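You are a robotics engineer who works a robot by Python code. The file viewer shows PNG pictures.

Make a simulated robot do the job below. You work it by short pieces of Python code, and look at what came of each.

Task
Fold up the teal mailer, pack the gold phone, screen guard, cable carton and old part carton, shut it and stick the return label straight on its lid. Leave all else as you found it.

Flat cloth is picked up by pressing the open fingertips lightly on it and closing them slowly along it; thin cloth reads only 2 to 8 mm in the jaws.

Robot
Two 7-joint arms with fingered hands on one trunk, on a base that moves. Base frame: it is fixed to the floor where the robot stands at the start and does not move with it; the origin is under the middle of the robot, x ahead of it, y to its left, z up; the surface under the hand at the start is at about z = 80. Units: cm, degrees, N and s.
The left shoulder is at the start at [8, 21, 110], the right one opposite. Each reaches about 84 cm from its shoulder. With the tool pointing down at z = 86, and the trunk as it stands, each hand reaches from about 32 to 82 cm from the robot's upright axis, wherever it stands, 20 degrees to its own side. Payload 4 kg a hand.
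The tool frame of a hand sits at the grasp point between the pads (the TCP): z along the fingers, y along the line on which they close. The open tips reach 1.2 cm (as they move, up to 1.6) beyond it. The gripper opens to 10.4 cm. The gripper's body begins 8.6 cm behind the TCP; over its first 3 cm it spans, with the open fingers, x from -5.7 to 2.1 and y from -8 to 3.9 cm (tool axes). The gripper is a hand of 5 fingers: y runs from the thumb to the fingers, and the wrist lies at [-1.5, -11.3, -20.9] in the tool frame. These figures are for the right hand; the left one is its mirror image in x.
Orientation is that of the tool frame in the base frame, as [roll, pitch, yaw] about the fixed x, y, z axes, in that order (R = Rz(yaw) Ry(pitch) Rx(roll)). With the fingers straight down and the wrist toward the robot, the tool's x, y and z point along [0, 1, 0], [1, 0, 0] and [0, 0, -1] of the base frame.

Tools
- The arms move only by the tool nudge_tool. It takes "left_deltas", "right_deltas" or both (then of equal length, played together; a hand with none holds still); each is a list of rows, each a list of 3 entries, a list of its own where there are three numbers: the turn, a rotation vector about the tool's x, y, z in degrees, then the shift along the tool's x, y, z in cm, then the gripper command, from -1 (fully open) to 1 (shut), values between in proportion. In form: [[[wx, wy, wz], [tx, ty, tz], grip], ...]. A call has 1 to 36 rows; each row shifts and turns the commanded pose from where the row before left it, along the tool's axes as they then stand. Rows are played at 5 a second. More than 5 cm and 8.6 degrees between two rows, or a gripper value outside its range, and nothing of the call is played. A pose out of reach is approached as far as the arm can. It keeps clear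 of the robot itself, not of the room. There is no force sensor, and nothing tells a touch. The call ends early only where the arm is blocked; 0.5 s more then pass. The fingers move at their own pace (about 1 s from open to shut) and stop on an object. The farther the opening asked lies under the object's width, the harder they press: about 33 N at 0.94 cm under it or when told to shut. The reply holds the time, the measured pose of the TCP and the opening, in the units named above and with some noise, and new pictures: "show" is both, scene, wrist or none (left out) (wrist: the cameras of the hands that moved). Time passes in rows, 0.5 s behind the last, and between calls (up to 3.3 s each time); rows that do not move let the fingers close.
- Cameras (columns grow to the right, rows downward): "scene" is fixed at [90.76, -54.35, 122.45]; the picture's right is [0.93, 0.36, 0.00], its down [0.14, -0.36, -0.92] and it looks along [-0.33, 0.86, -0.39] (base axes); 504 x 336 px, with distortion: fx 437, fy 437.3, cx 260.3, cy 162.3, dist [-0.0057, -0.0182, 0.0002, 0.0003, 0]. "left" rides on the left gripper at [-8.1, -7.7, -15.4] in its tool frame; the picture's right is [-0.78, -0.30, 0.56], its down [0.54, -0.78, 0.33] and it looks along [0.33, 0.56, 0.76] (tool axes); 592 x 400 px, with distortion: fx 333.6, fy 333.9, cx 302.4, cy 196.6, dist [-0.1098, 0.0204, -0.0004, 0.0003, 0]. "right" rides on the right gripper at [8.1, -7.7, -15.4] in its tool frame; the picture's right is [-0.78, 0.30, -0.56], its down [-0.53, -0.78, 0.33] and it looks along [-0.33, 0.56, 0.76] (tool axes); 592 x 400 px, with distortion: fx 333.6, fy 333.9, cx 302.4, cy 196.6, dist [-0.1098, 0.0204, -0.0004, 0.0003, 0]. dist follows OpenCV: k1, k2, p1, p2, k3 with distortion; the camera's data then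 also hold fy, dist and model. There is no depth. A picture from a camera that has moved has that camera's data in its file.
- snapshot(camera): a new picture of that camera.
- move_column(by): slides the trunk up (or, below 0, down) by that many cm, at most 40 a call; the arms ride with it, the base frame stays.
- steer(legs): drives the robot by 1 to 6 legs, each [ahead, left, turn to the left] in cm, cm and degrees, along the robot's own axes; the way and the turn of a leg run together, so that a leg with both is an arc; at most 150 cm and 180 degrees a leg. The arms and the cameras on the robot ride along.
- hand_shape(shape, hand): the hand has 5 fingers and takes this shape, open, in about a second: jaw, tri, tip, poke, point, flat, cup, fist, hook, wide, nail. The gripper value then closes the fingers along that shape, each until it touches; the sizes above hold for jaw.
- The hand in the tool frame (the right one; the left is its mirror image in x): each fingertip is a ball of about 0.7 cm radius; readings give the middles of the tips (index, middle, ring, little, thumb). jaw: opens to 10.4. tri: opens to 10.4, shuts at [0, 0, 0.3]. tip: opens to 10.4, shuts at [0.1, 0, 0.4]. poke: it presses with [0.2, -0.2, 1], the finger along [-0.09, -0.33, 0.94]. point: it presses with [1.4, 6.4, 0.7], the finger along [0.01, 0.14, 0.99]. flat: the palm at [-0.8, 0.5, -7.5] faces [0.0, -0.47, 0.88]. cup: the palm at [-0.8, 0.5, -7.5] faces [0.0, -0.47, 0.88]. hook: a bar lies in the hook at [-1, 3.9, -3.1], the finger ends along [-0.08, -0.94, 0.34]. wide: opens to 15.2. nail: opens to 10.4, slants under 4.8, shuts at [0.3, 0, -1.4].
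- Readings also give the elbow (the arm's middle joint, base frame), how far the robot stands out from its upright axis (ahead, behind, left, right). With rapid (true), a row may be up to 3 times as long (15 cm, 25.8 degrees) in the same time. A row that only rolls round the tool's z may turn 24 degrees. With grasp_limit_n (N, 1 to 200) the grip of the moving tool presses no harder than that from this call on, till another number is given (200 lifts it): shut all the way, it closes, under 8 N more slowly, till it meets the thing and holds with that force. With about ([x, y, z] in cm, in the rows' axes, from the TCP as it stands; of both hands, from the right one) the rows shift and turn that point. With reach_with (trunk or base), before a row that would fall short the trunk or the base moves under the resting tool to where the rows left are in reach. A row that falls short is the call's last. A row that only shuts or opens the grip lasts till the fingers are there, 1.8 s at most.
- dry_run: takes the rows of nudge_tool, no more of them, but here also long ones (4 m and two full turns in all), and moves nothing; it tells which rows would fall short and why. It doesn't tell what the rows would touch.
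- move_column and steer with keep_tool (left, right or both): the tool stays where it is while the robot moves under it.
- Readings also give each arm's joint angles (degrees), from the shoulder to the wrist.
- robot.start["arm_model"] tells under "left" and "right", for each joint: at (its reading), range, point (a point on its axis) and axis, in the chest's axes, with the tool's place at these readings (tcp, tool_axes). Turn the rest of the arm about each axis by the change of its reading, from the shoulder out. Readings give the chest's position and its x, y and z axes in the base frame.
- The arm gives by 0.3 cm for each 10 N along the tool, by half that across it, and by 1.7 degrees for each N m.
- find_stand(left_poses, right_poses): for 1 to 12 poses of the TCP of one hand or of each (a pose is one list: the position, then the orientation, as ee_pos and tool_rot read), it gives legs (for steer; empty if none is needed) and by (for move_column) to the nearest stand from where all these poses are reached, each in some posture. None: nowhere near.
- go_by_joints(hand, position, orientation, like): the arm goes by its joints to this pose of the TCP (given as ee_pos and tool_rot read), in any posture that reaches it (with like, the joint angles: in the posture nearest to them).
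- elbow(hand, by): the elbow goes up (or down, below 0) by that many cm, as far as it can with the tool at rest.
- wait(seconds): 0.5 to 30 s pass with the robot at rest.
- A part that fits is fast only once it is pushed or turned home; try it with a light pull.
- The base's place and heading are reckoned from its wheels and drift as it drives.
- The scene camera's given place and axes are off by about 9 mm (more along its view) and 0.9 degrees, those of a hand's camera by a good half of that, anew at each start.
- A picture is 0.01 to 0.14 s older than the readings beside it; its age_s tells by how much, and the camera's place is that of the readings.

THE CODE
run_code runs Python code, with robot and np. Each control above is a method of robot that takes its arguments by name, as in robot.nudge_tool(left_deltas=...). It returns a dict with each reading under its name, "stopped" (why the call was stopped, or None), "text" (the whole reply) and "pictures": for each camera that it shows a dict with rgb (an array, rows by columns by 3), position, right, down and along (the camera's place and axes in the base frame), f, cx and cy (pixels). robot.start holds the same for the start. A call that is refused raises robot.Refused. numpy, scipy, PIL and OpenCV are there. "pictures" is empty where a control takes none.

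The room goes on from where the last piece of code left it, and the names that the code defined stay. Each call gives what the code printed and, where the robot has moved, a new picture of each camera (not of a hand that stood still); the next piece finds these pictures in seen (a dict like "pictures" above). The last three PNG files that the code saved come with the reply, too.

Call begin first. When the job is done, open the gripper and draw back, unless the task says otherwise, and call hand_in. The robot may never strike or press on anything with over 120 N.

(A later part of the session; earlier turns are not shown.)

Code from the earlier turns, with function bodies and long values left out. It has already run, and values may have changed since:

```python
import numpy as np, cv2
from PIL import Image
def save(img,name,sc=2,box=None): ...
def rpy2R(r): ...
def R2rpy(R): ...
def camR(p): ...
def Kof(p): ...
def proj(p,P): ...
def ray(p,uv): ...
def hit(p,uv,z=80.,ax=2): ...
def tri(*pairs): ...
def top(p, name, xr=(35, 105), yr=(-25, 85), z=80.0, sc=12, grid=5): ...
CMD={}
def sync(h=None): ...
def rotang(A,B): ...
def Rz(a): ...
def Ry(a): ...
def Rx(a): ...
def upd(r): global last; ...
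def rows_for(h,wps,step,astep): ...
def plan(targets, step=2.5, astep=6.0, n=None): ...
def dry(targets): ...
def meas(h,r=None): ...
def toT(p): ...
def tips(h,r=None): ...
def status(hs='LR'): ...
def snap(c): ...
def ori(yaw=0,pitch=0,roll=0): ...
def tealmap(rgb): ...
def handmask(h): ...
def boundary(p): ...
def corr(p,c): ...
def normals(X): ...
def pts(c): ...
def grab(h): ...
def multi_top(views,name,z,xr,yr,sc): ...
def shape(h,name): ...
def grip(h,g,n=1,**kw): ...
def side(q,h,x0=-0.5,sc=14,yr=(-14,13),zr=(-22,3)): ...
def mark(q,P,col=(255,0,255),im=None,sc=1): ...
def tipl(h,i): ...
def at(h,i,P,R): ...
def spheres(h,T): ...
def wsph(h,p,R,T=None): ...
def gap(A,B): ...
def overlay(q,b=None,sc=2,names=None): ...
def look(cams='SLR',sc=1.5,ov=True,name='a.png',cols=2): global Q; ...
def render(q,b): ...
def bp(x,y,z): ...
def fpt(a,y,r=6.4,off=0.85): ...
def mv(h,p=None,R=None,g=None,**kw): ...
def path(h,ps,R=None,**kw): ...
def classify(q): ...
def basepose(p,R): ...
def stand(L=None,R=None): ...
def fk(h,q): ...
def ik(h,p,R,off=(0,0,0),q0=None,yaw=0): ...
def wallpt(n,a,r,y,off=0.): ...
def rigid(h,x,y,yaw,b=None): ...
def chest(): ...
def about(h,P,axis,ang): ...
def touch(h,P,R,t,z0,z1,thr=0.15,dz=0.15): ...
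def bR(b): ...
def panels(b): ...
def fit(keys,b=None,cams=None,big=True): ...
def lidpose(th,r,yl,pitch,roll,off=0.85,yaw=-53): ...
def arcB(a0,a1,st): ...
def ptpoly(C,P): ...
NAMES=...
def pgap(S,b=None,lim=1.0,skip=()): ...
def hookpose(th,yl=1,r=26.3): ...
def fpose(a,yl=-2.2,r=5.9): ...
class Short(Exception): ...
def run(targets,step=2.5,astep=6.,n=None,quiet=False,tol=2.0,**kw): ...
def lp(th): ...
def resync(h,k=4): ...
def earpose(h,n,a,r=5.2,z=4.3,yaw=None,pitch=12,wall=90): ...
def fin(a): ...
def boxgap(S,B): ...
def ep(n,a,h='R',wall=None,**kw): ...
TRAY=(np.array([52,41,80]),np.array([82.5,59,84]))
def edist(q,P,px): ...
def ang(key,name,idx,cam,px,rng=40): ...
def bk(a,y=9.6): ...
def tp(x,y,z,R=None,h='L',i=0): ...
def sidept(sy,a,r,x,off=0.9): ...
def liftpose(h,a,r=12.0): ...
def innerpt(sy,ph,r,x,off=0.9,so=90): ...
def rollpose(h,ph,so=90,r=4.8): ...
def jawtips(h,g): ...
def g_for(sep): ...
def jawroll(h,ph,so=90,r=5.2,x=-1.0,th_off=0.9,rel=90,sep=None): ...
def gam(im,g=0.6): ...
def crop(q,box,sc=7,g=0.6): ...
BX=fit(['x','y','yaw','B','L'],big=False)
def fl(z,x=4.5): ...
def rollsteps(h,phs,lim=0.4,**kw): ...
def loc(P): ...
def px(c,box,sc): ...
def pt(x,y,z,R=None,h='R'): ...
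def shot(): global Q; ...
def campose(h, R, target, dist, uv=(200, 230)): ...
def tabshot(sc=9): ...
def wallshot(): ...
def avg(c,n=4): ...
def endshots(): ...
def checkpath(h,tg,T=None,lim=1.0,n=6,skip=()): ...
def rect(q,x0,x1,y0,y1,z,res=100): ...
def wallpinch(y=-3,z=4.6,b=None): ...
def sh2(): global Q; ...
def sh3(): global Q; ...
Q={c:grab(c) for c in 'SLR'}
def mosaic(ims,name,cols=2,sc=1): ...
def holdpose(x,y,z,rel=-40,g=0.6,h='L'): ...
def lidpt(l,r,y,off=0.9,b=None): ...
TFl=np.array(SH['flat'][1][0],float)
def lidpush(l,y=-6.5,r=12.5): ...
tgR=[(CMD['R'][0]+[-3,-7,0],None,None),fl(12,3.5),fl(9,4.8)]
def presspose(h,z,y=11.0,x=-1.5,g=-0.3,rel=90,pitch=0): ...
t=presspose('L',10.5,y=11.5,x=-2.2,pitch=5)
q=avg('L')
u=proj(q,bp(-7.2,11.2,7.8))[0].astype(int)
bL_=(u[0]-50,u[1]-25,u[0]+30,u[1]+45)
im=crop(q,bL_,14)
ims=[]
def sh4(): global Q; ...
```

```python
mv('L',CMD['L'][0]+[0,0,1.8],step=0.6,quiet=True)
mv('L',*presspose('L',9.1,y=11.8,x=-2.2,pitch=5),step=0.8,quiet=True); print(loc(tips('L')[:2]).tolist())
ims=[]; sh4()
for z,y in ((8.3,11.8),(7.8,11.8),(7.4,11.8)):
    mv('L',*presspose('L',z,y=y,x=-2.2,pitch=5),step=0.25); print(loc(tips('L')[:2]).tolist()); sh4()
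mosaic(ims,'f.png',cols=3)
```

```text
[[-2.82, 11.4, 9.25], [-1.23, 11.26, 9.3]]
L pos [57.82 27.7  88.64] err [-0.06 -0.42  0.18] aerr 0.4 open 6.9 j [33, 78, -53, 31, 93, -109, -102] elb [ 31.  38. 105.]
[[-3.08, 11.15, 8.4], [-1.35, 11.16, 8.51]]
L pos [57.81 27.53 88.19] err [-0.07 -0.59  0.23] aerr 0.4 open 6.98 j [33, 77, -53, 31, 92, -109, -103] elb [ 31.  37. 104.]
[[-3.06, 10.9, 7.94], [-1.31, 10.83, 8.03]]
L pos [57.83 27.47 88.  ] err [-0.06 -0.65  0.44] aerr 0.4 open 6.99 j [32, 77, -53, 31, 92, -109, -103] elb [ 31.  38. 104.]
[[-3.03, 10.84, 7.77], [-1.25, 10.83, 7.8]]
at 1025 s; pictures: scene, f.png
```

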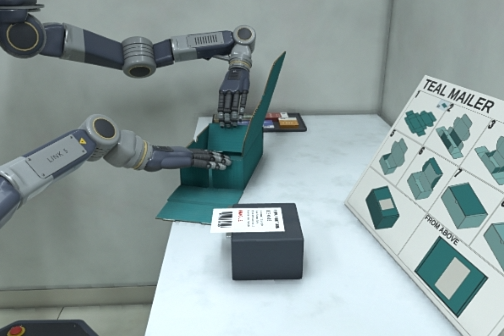

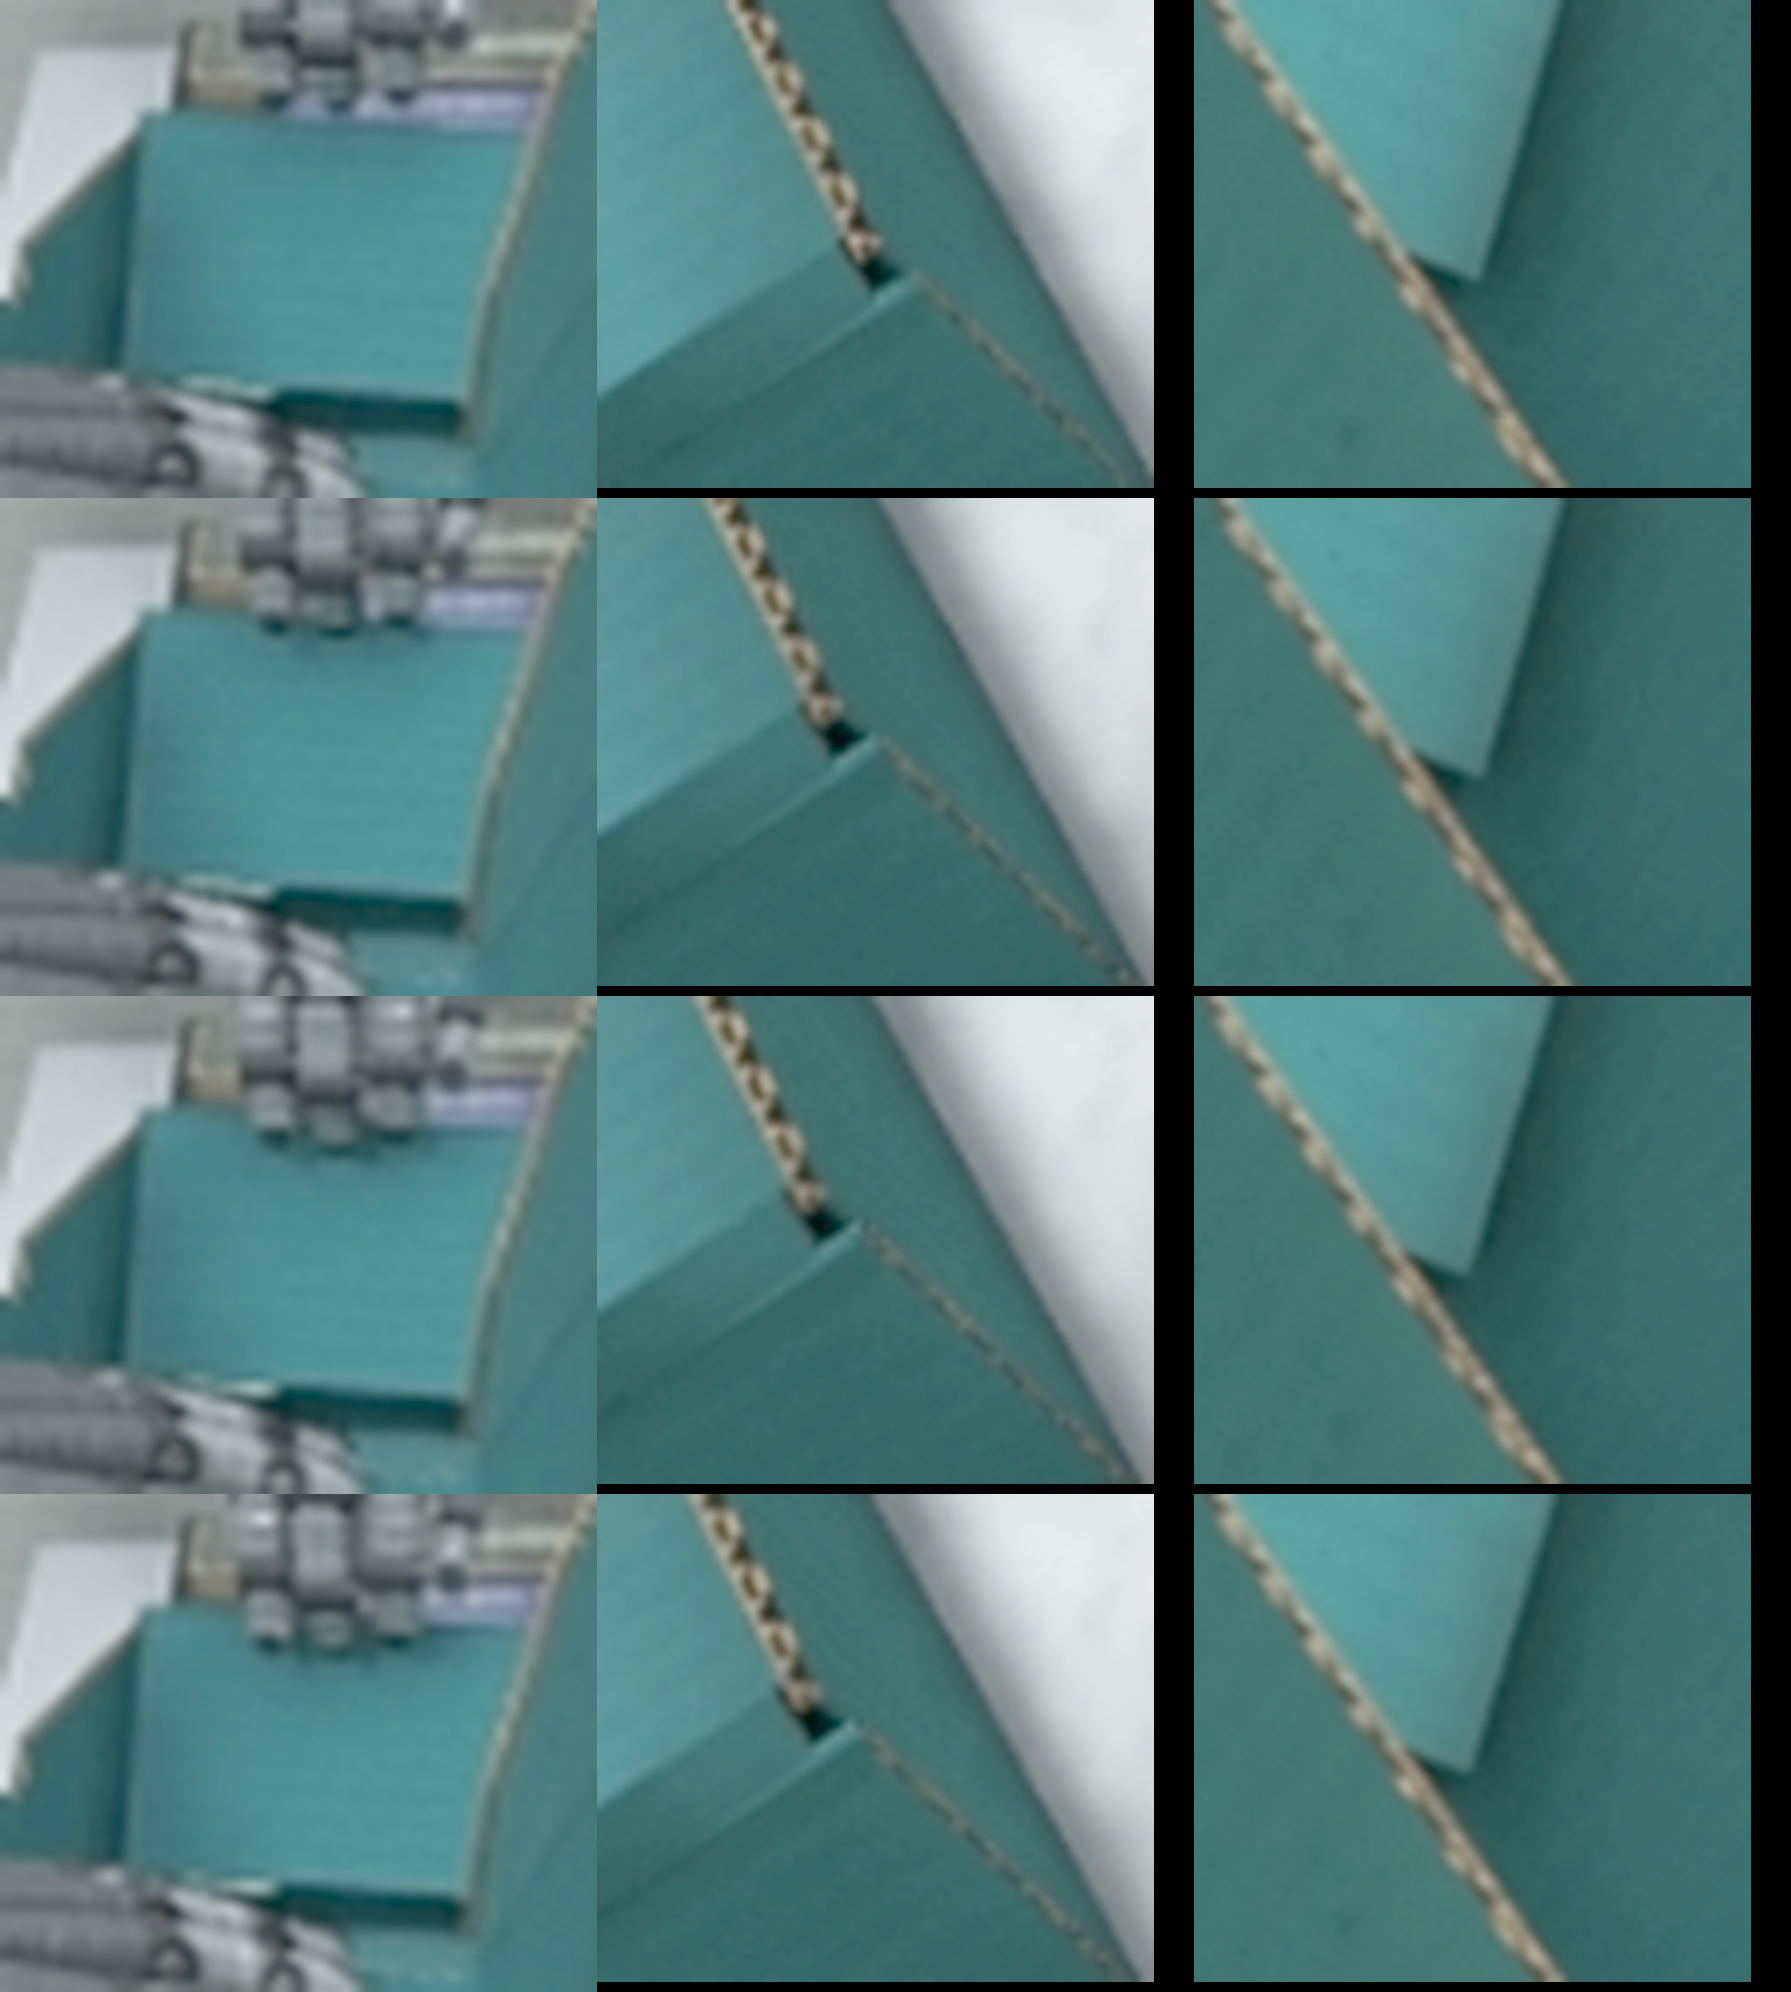

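```python
mv('L',CMD['L'][0]+[0,0,4],step=1,quiet=True)
look('SLR',1.5,ov=False)
BX.update(fit(['x','y','yaw','B','L'],big=False))
TFL=TFl*[-1,1,1]
def flatL(z,x=1.5,y=8.0,rel=-50,pitch=19):
    R=ori(BX['yaw']+rel,pitch); return (bp(x,y,z)-R@TFL[1],R,1.0)
for rel in (-40,-55,-70):
    t=flatL(7.5,rel=rel,x=1.0); S=wsph('L',t[0],t[1],TFL); print(rel,np.round(t[0],1),pgap(S,lim=1.0),boxgap(S,TRAY),'ymax %.1f'%(S[:,1]+S[:,3]).max(),ik('L',t[0],t[1]),loc(t[0]+TFL@t[1].T).tolist())
```

```text
fit 6238 {'x': 56.8, 'y': 13.1, 'yaw': -14.5, 'B': 89.6, 'L': -16.3}
-40 [53.5 27.6 82.3] {'F': (-0.2, 'th2'), 'FL': (0.5, 'th1'), 'BL': (0.5, 'rg5'), 'SL': (-0.0, 'rg4'), 'PL': (-0.4, 'rg4'), 'IL': (-0.5, 'rg5')} (7.5, 'fl1') ymax 47.3 (0.0, [60, 41, -46, 78, 80, -81, -63], [17.0, 38.0, 88.0], [45.0, 43.0, 98.0]) [[-1.28, 6.87, 7.66], [1.0, 8.0, 7.5], [1.7, 10.34, 7.54], [1.29, 13.62, 8.1], [-6.46, 7.58, 8.33]]
-55 [55.5 29.  82.3] {'F': (-0.1, 'th2'), 'FL': (0.1, 'th2'), 'BL': (0.4, 'rg5'), 'SL': (-0.3, 'th2'), 'PL': (-0.5, 'th2'), 'IL': (-0.5, 'th2')} (6.4, 'fl1') ymax 50.5 (0.0, [53, 54, -48, 57, 93, -88, -80], [22.0, 40.0, 93.0], [51.0, 46.0, 98.0]) [[-1.49, 7.5, 7.66], [1.0, 8.0, 7.5], [2.28, 10.08, 7.54], [2.73, 13.35, 8.1], [-6.32, 9.53, 8.33]]
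-70 [57.8 29.8 82.3] {'F': (0.6, 'th3'), 'FL': (-0.0, 'th3'), 'BL': (0.6, 'rg5'), 'SL': (-0.5, 'th3'), 'PL': (-0.7, 'th3'), 'IL': (-0.7, 'th3')} (5.8, 'tb1') ymax 52.0 (0.0, [40, 67, -49, 29, 99, -99, -100], [29.0, 39.0, 99.0], [58.0, 47.0, 98.0]) [[-1.54, 8.16, 7.66], [1.0, 8.0, 7.5], [2.77, 9.67, 7.54], [4.06, 12.72, 8.1], [-5.67, 11.37, 8.33]]
at 1026 s; pictures: scene, left, a.png
```

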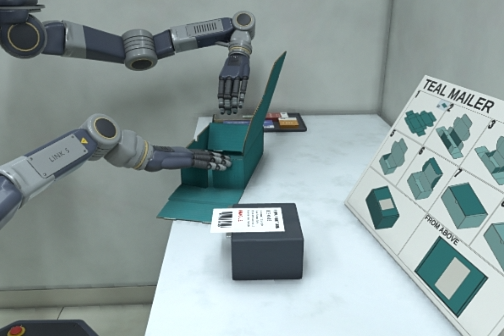

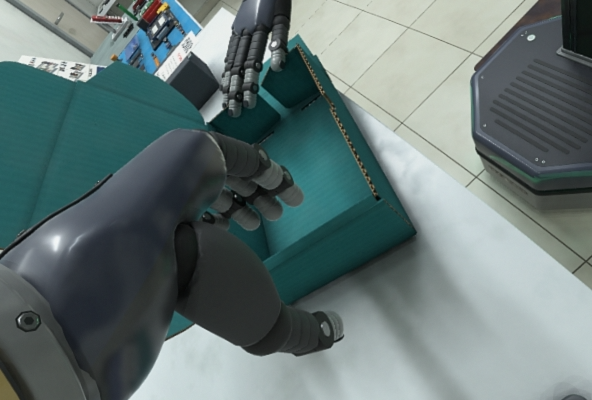

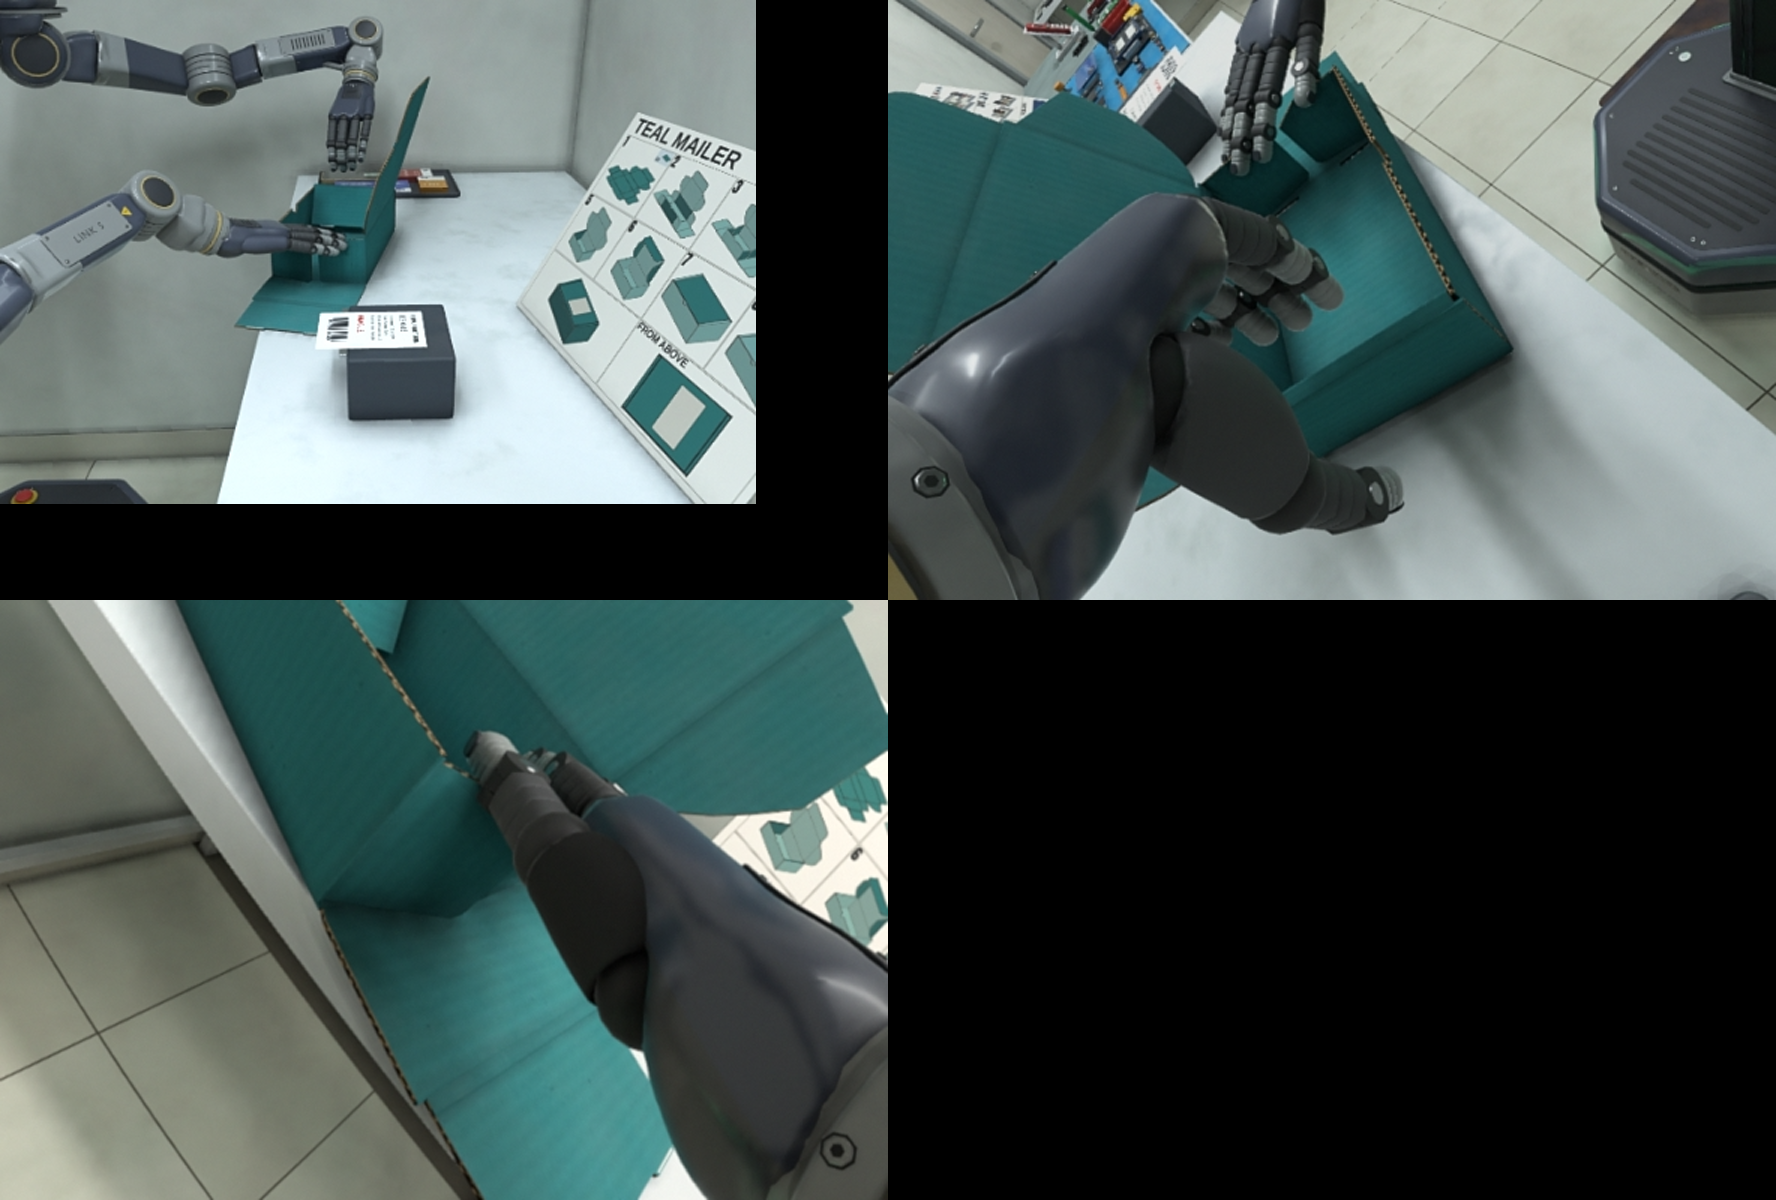

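```python
def flatL(z,x=1.5,y=8.0,rel=-50,pitch=19,roll=0):
    R=ori(BX['yaw']+rel,pitch,roll); return (bp(x,y,z)-R@TFL[1],R,1.0)
Pe=np.array([bp(x,11.2,7.85) for x in np.linspace(-7.1,7.1,60)]); Se=np.c_[Pe,np.zeros(60)]
Pf=np.array([bp(-7.45,y,7.35) for y in np.linspace(-11,11.3,60)]); Sf=np.c_[Pf,np.zeros(60)]
for rel in (-45,-55):
 for roll in (-8,0,8):
  for pitch in (14,19):
    t=flatL(7.6,rel=rel,x=3.0,y=7.5,roll=roll,pitch=pitch); S=wsph('L',t[0],t[1],TFL)
    d=(np.linalg.norm(S[:,None,:3]-Pe[None],axis=2).min(1)-S[:,3]); o=np.argsort(d)[:5]
    print(rel,roll,pitch,[(NAMES[i],round(d[i],2)) for i in o],'front',gap(S,Sf)[0],pgap(S,lim=0.8,skip=('F','FL','BL','SL','PL','IL')),ik('L',t[0],t[1])[0])
```

```text
-45 -8 14 [('rg4', np.float64(-0.04)), ('rg3', np.float64(0.8)), ('rg5', np.float64(0.82)), ('th1', np.float64(1.08)), ('th2', np.float64(1.13))] front 2.0 {} 0.0
-45 -8 19 [('rg4', np.float64(-0.19)), ('th1', np.float64(0.37)), ('th2', np.float64(0.54)), ('rg3', np.float64(0.55)), ('rg5', np.float64(0.85))] front 1.3 {} 0.0
-45 0 14 [('rg4', np.float64(0.25)), ('th1', np.float64(0.53)), ('rg5', np.float64(0.73)), ('th2', np.float64(1.02)), ('rg3', np.float64(1.08))] front 1.4 {} 0.0
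-45 0 19 [('th1', np.float64(-0.25)), ('rg4', np.float64(0.06)), ('th2', np.float64(0.61)), ('rg5', np.float64(0.73)), ('rg3', np.float64(0.79))] front 0.7 {} 0.0
-45 8 14 [('th1', np.float64(0.05)), ('rg4', np.float64(0.54)), ('rg5', np.float64(0.73)), ('th2', np.float64(1.06)), ('rg3', np.float64(1.33))] front 0.8 {} 0.0
-45 8 19 [('th1', np.float64(-0.68)), ('rg4', np.float64(0.34)), ('rg5', np.float64(0.7)), ('th2', np.float64(0.89)), ('rg3', np.float64(1.02))] front 0.1 {} 0.0
-55 -8 14 [('rg4', np.float64(0.03)), ('th2', np.float64(0.76)), ('rg3', np.float64(0.81)), ('lt5', np.float64(0.86)), ('rg5', np.float64(1.02))] front 2.7 {} 0.0
-55 -8 19 [('rg4', np.float64(-0.12)), ('th2', np.float64(0.13)), ('rg3', np.float64(0.57)), ('lt5', np.float64(0.89)), ('th3', np.float64(0.95))] front 2.2 {} 0.0
-55 0 14 [('th2', np.float64(0.23)), ('rg4', np.float64(0.28)), ('rg5', np.float64(0.92)), ('lt5', np.float64(1.0)), ('rg3', np.float64(1.09))] front 2.1 {} 0.0
-55 0 19 [('th2', np.float64(-0.41)), ('rg4', np.float64(0.1)), ('th1', np.float64(0.76)), ('rg3', np.float64(0.82)), ('rg5', np.float64(0.92))] front 1.7 {} 0.0
-55 8 14 [('th2', np.float64(-0.17)), ('th1', np.float64(0.48)), ('rg4', np.float64(0.55)), ('rg5', np.float64(0.9)), ('lt5', np.float64(1.27))] front 1.5 {} 0.0
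-55 8 19 [('th2', np.float64(-0.54)), ('th1', np.float64(0.13)), ('rg4', np.float64(0.34)), ('rg5', np.float64(0.87)), ('rg3', np.float64(1.03))] front 1.1 {} 0.0
at 1026 s; pictures: none, as the robot has not moved
```

```python
mv('L',CMD['L'][0]+[-3,2,3],quiet=True)
shape('L','flat'); grip('L',1.0,n=2)
FK=dict(rel=-55,roll=-4,pitch=16,x=2.5)
tg=[flatL(12,y=7.6,**FK),flatL(8.2,y=7.6,**FK)]
checkpath('L',tg)
run({'L':tg})
ims=[]
def sh4():
    global Q
    Q={c:grab(c) for c in 'SLR'}
    u=proj(Q['L'],bp(-7.2,11.2,7.8))[0].astype(int)
    ims.append(crop(Q['S'],(195,112,255,162),10)); ims.append(crop(Q['L'],(u[0]-40,u[1]-35,u[0]+40,u[1]+35),7)); ims.append(crop(Q['R'],(220,0,300,70),7))
sh4()
for z,y in ((7.3,7.5),(6.7,7.35),(6.1,7.25)):
    mv('L',*flatL(z,y=y,**FK),step=0.25); print(loc(tips('L')[:3]).tolist()); sh4()
mosaic(ims,'f.png',cols=3)
```

```text
{} minz 91.3 disp 39.4 tray 11.1 other 16.4 (0.0, [49, 62, -48, 55, 96, -92, -72], [25.0, 41.0, 97.0], [54.0, 45.0, 104.0])
{'PL': (0.2, 'rg4'), 'IL': (0.2, 'rg4'), 'SL': (0.8, 'rg4')} minz 87.5 disp 39.4 tray 8.2 other 15.7 (0.0, [49, 59, -49, 52, 94, -90, -76], [24.0, 41.0, 95.0], [54.0, 45.0, 100.0])
L pos [56.74 28.23 83.52] err [ 0.1  -0.25 -0.05] aerr 0.3 open 9.6 j [49, 58, -49, 54, 93, -90, -76] elb [22. 41. 95.]
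L pos [56.62 28.2  82.87] err [ 0.01 -0.18  0.2 ] aerr 0.6 open 9.6 j [50, 58, -51, 54, 94, -88, -77] elb [22. 41. 95.]
[[-0.02, 6.94, 7.78], [2.33, 7.17, 7.45], [3.98, 9.1, 7.82]]
L pos [56.65 28.07 82.47] err [ 0.08 -0.16  0.4 ] aerr 1.1 open 9.6 j [50, 58, -50, 54, 94, -88, -78] elb [22. 40. 94.]
[[-0.02, 6.87, 7.48], [2.34, 7.1, 7.18], [4.03, 9.05, 7.5]]
L pos [56.72 27.88 82.14] err [ 0.17 -0.26  0.67] aerr 1.3 open 9.6 j [50, 57, -50, 54, 94, -88, -78] elb [22. 40. 95.]
[[0.11, 6.73, 7.19], [2.47, 6.97, 6.9], [4.16, 8.78, 7.51]]
at 1045 s; pictures: scene, left, f.png
```

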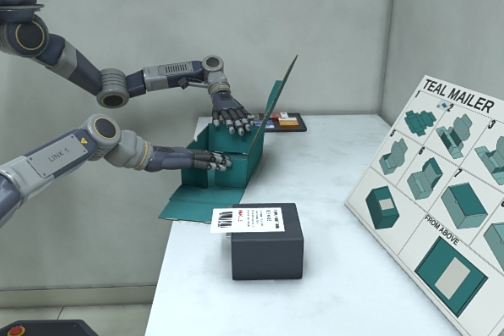

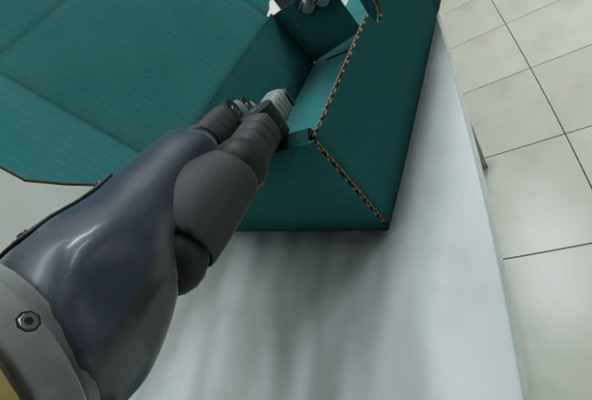

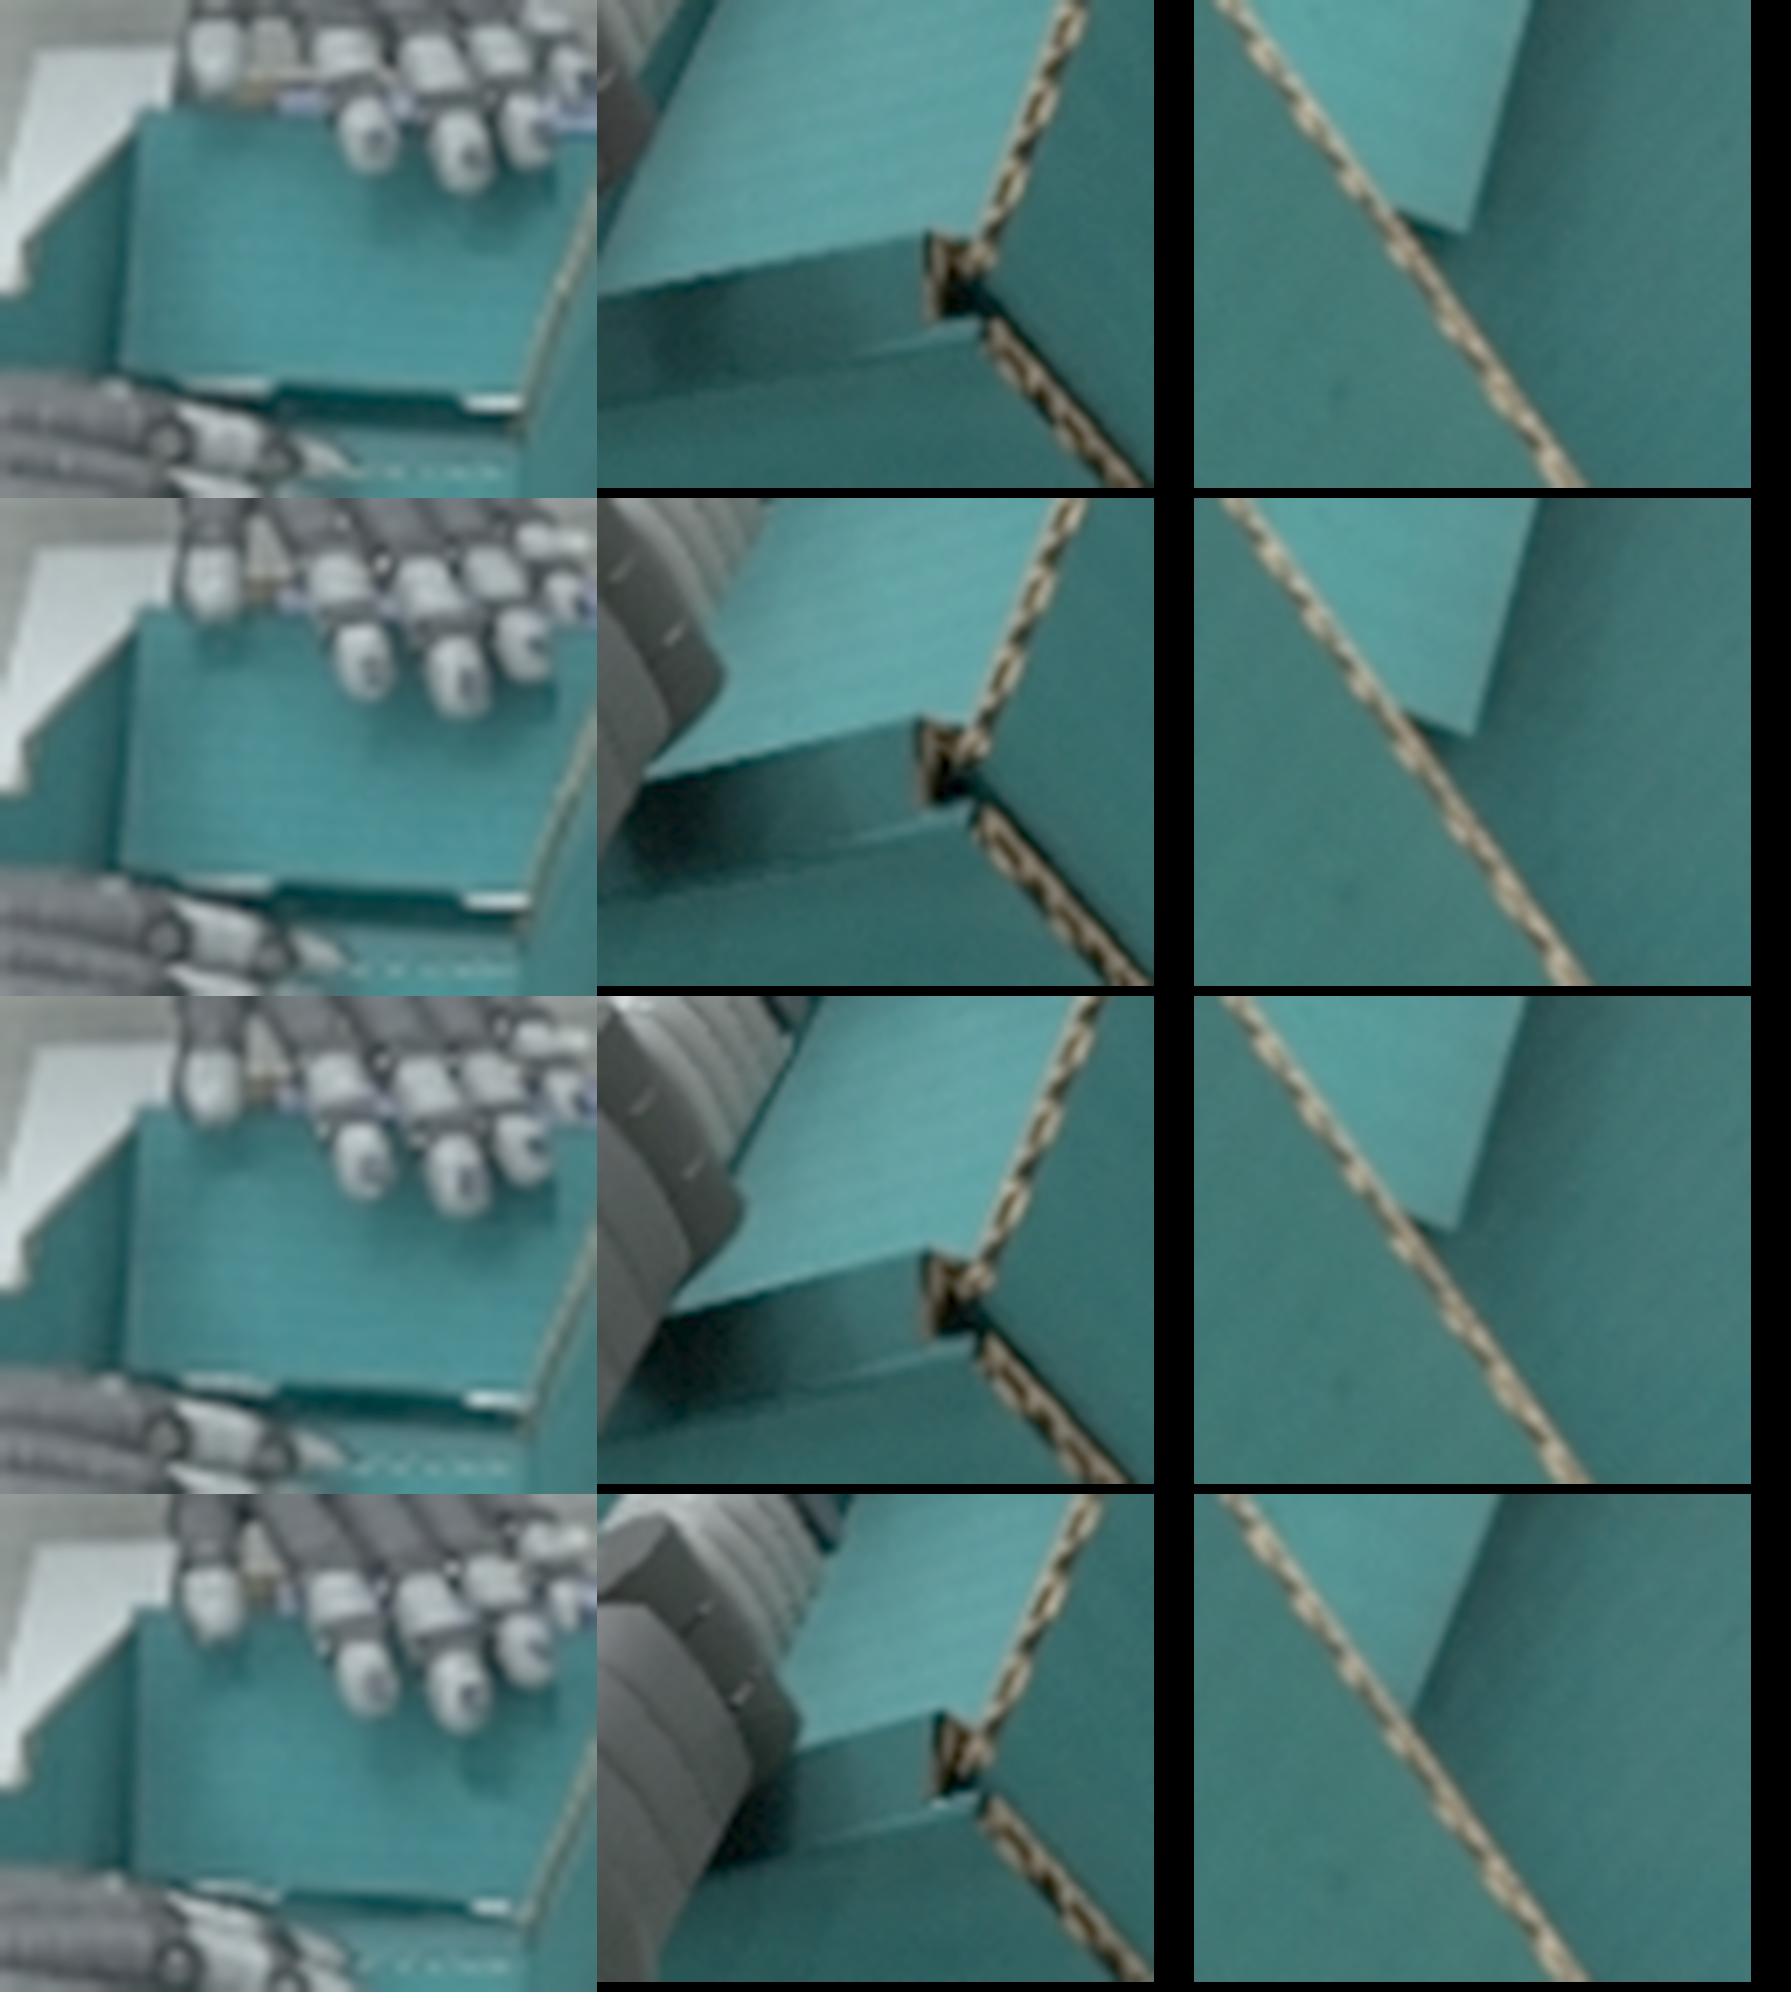

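```python
look('SLR',1.5,ov=False)
BX.update(fit(['x','y','yaw','B','L'],big=True)); status()
mosaic([crop(Q['S'],(150,40,310,230),6),gam(overlay(Q['S'],sc=6)[240:1380,900:1860],.6)],'f.png')
print(loc(tips('R')))
```

```text
fit 5645 {'x': 56.8, 'y': 13.3, 'yaw': -13.3, 'B': 80.4, 'L': -12.9}
L pos [56.72 27.88 82.14] err [ 0.17 -0.26  0.67] aerr 1.3 open 9.6 j [50, 57, -50, 54, 94, -88, -78] elb [22. 40. 95.]
R pos [48.81 -1.7  81.29] err [-0.06 -0.02  0.18] aerr 0.8 open 0.01 j [46, 52, -101, 110, 10, -51, 50] elb [ 22. -39.  94.]
[[  0.85 -10.06   6.76]
 [  3.19 -10.93   6.59]
 [  3.95 -13.27   6.78]
 [  3.79 -16.61   7.02]
 [ -3.96 -11.21   7.55]]
at 1045 s; pictures: a.png, f.png
```

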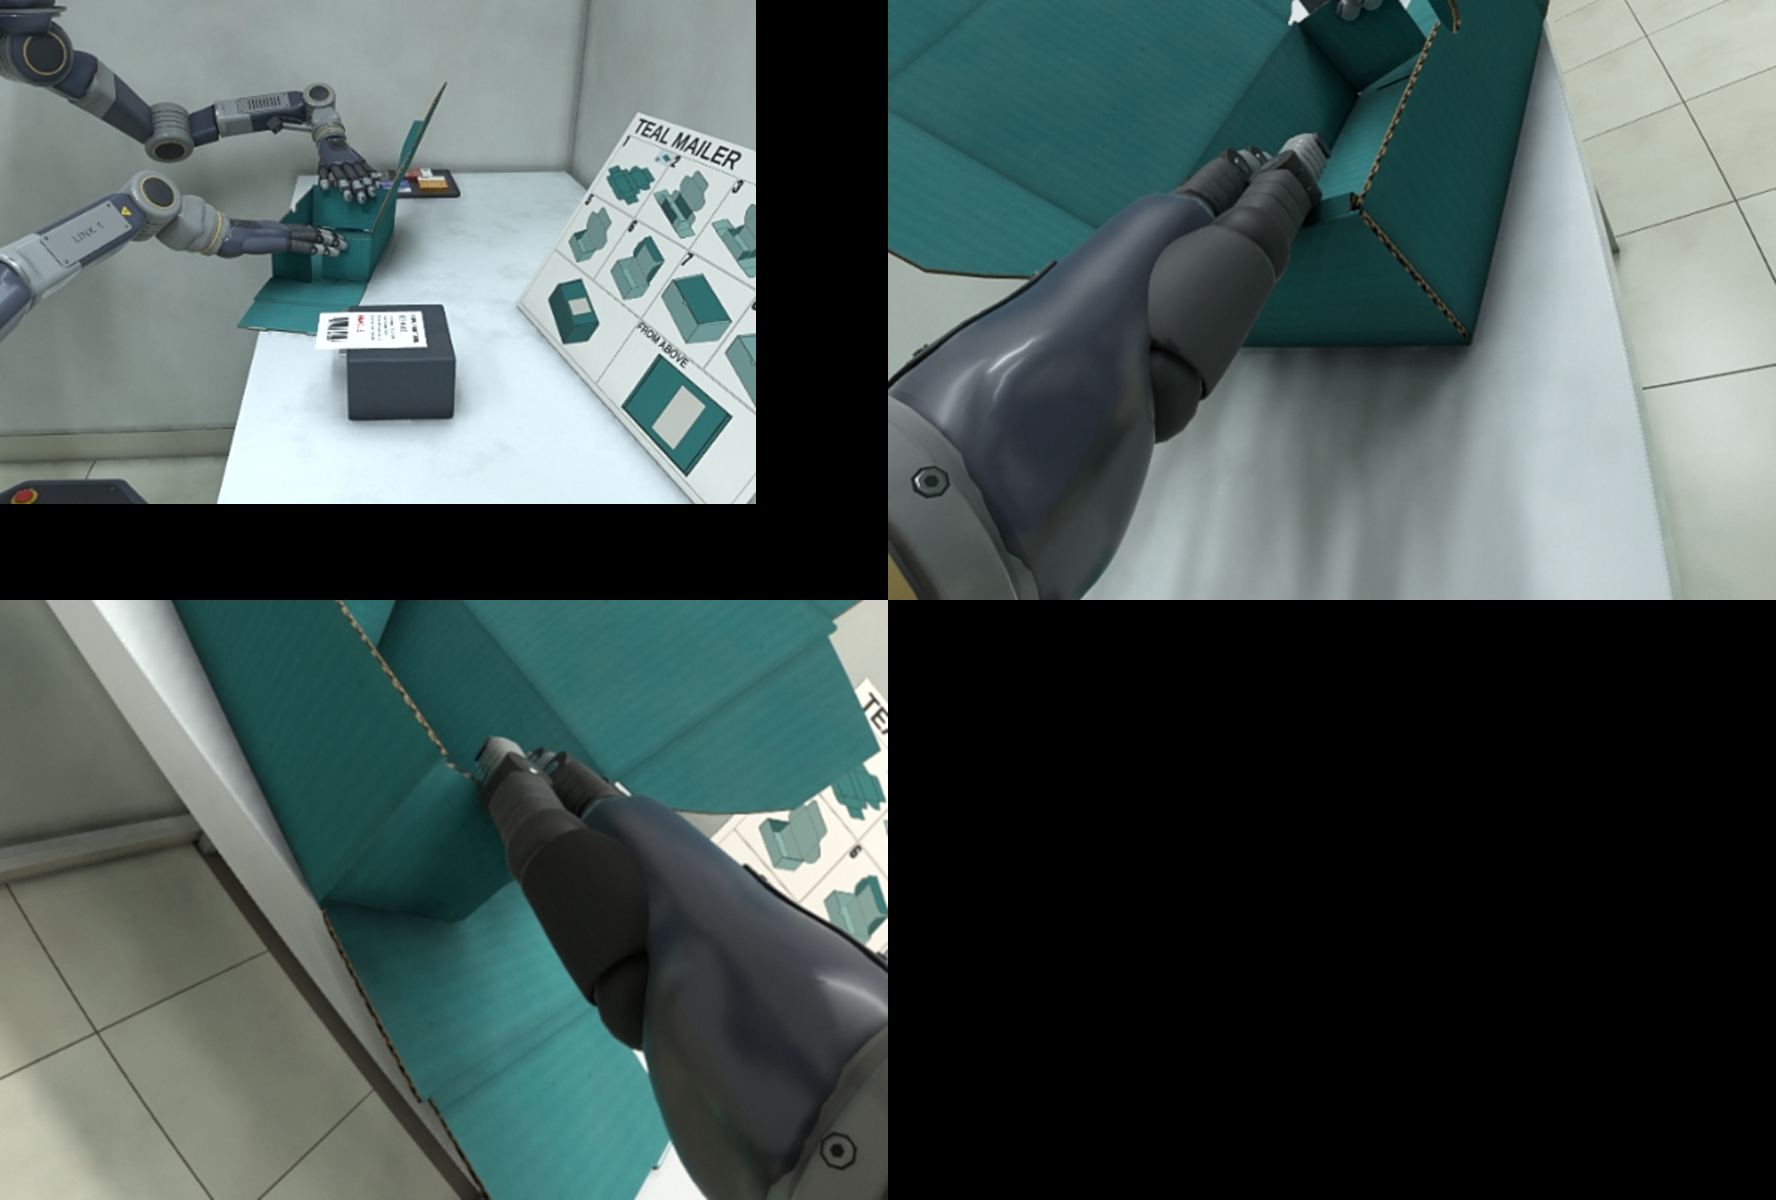

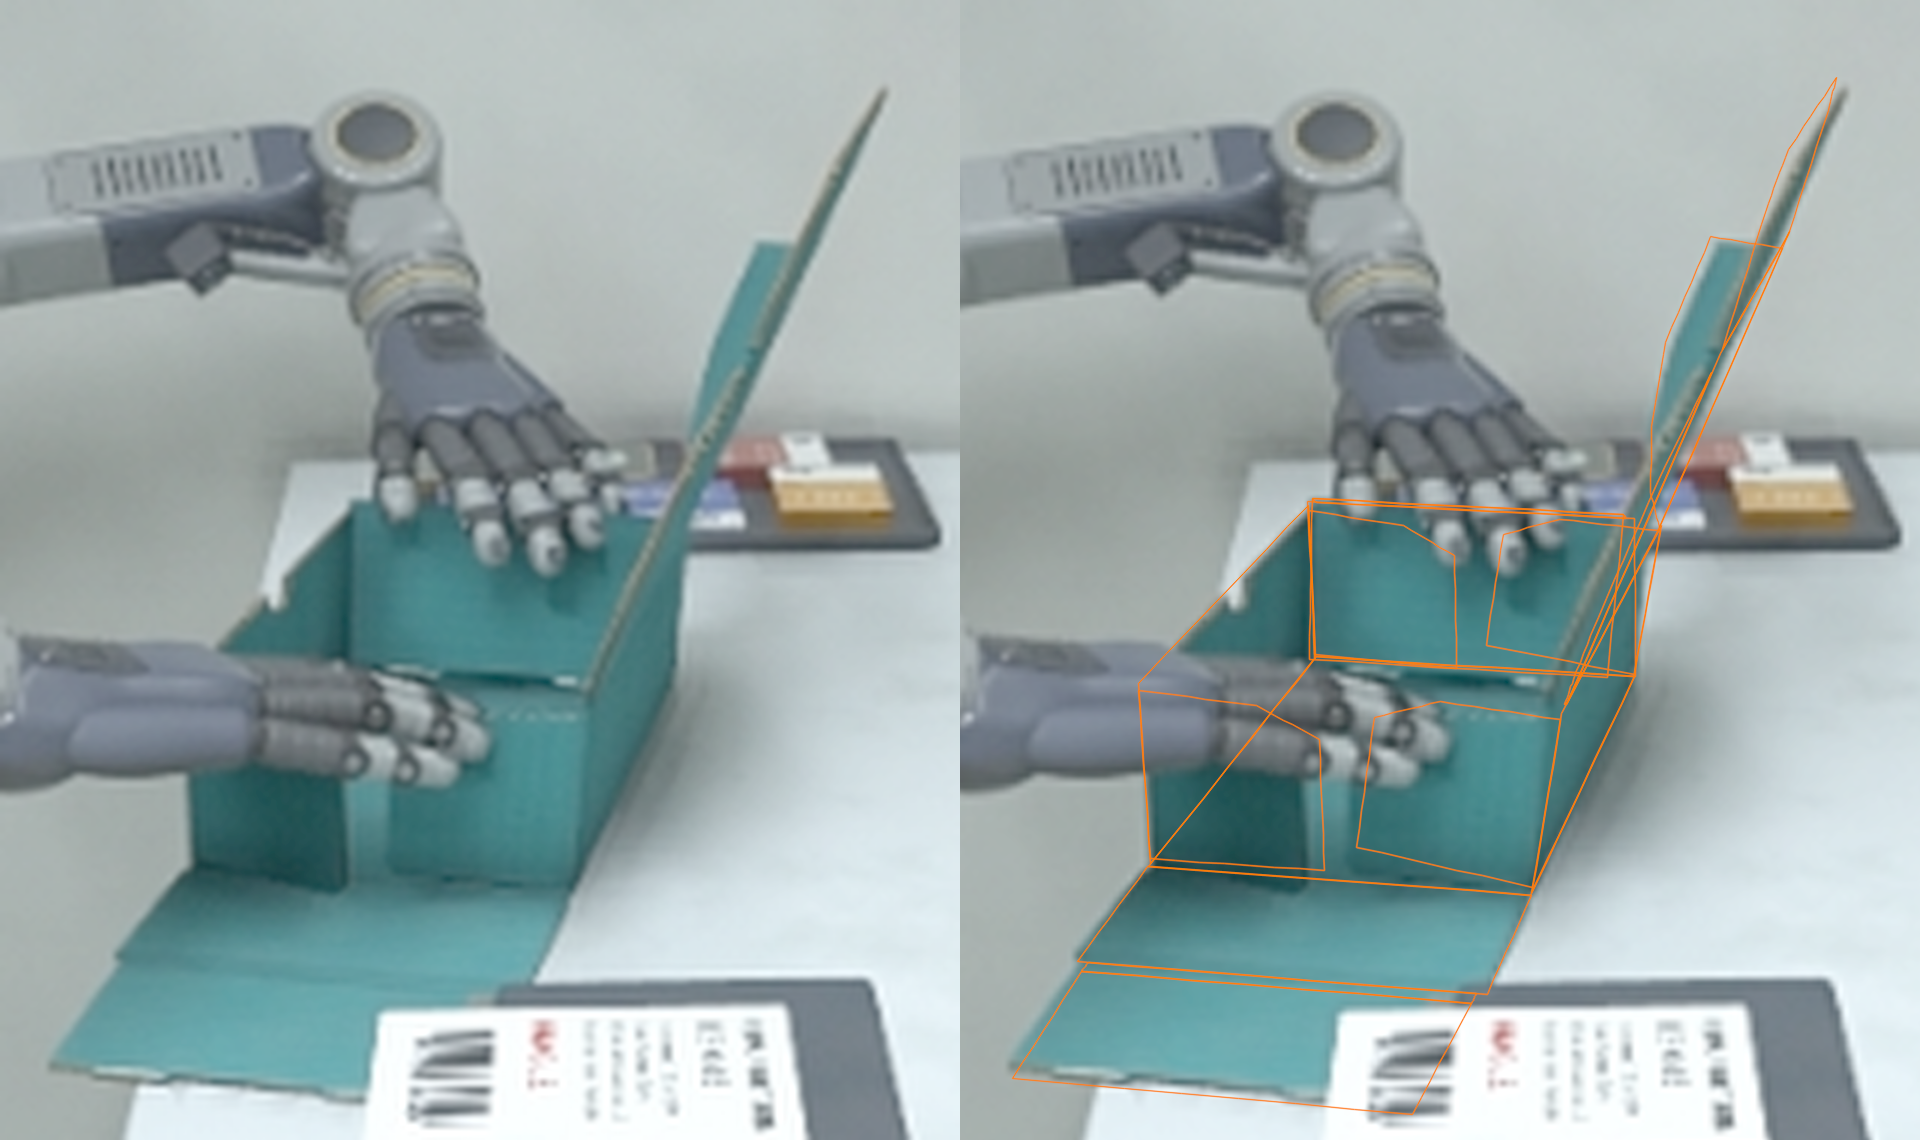

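```python
mv('L',CMD['L'][0]+[0,0,1.0],step=0.4,quiet=True)
mv('R',CMD['R'][0]+[0,0,3],step=1,quiet=True)
look('SLR',1.5,ov=False)
BX.update(fit(['x','y','yaw','B','L'],b=dict(BX,B=85,L=-20),big=False))
BX.update(BR=97,FR=80)
def flR(z,x=4.6,y=-8.2,rel=52,pitch=19,roll=5):
    R=ori(BX['yaw']+rel,pitch,roll); return (bp(x,y,z)-R@TFl[1],R,1.0)
t=flR(6.5); print(loc(t[0]+TFl@t[1].T)); print(pgap(wsph('R',t[0],t[1],TFl),lim=1.0),ik('R',t[0],t[1]))
mv('R',*flR(9.2),quiet=True)
look('SLR',1.5)
```

```text
fit 5947 {'x': 56.9, 'y': 13.3, 'yaw': -13.4, 'B': 82.2, 'L': -16.9}
[[  2.14  -7.65   6.85]
 [  4.6   -8.2    6.5 ]
 [  5.83 -10.3    6.35]
 [  6.23 -13.61   6.72]
 [ -2.68  -9.6    7.74]]
{'FR': (-0.2, 'th2'), 'BR': (-0.6, 'rg4')} (0.0, [43, 64, -100, 101, 35, -34, 38], [27.0, -41.0, 98.0], [40.0, -14.0, 97.0])
at 1050 s; pictures: scene, right, left, a.png
```

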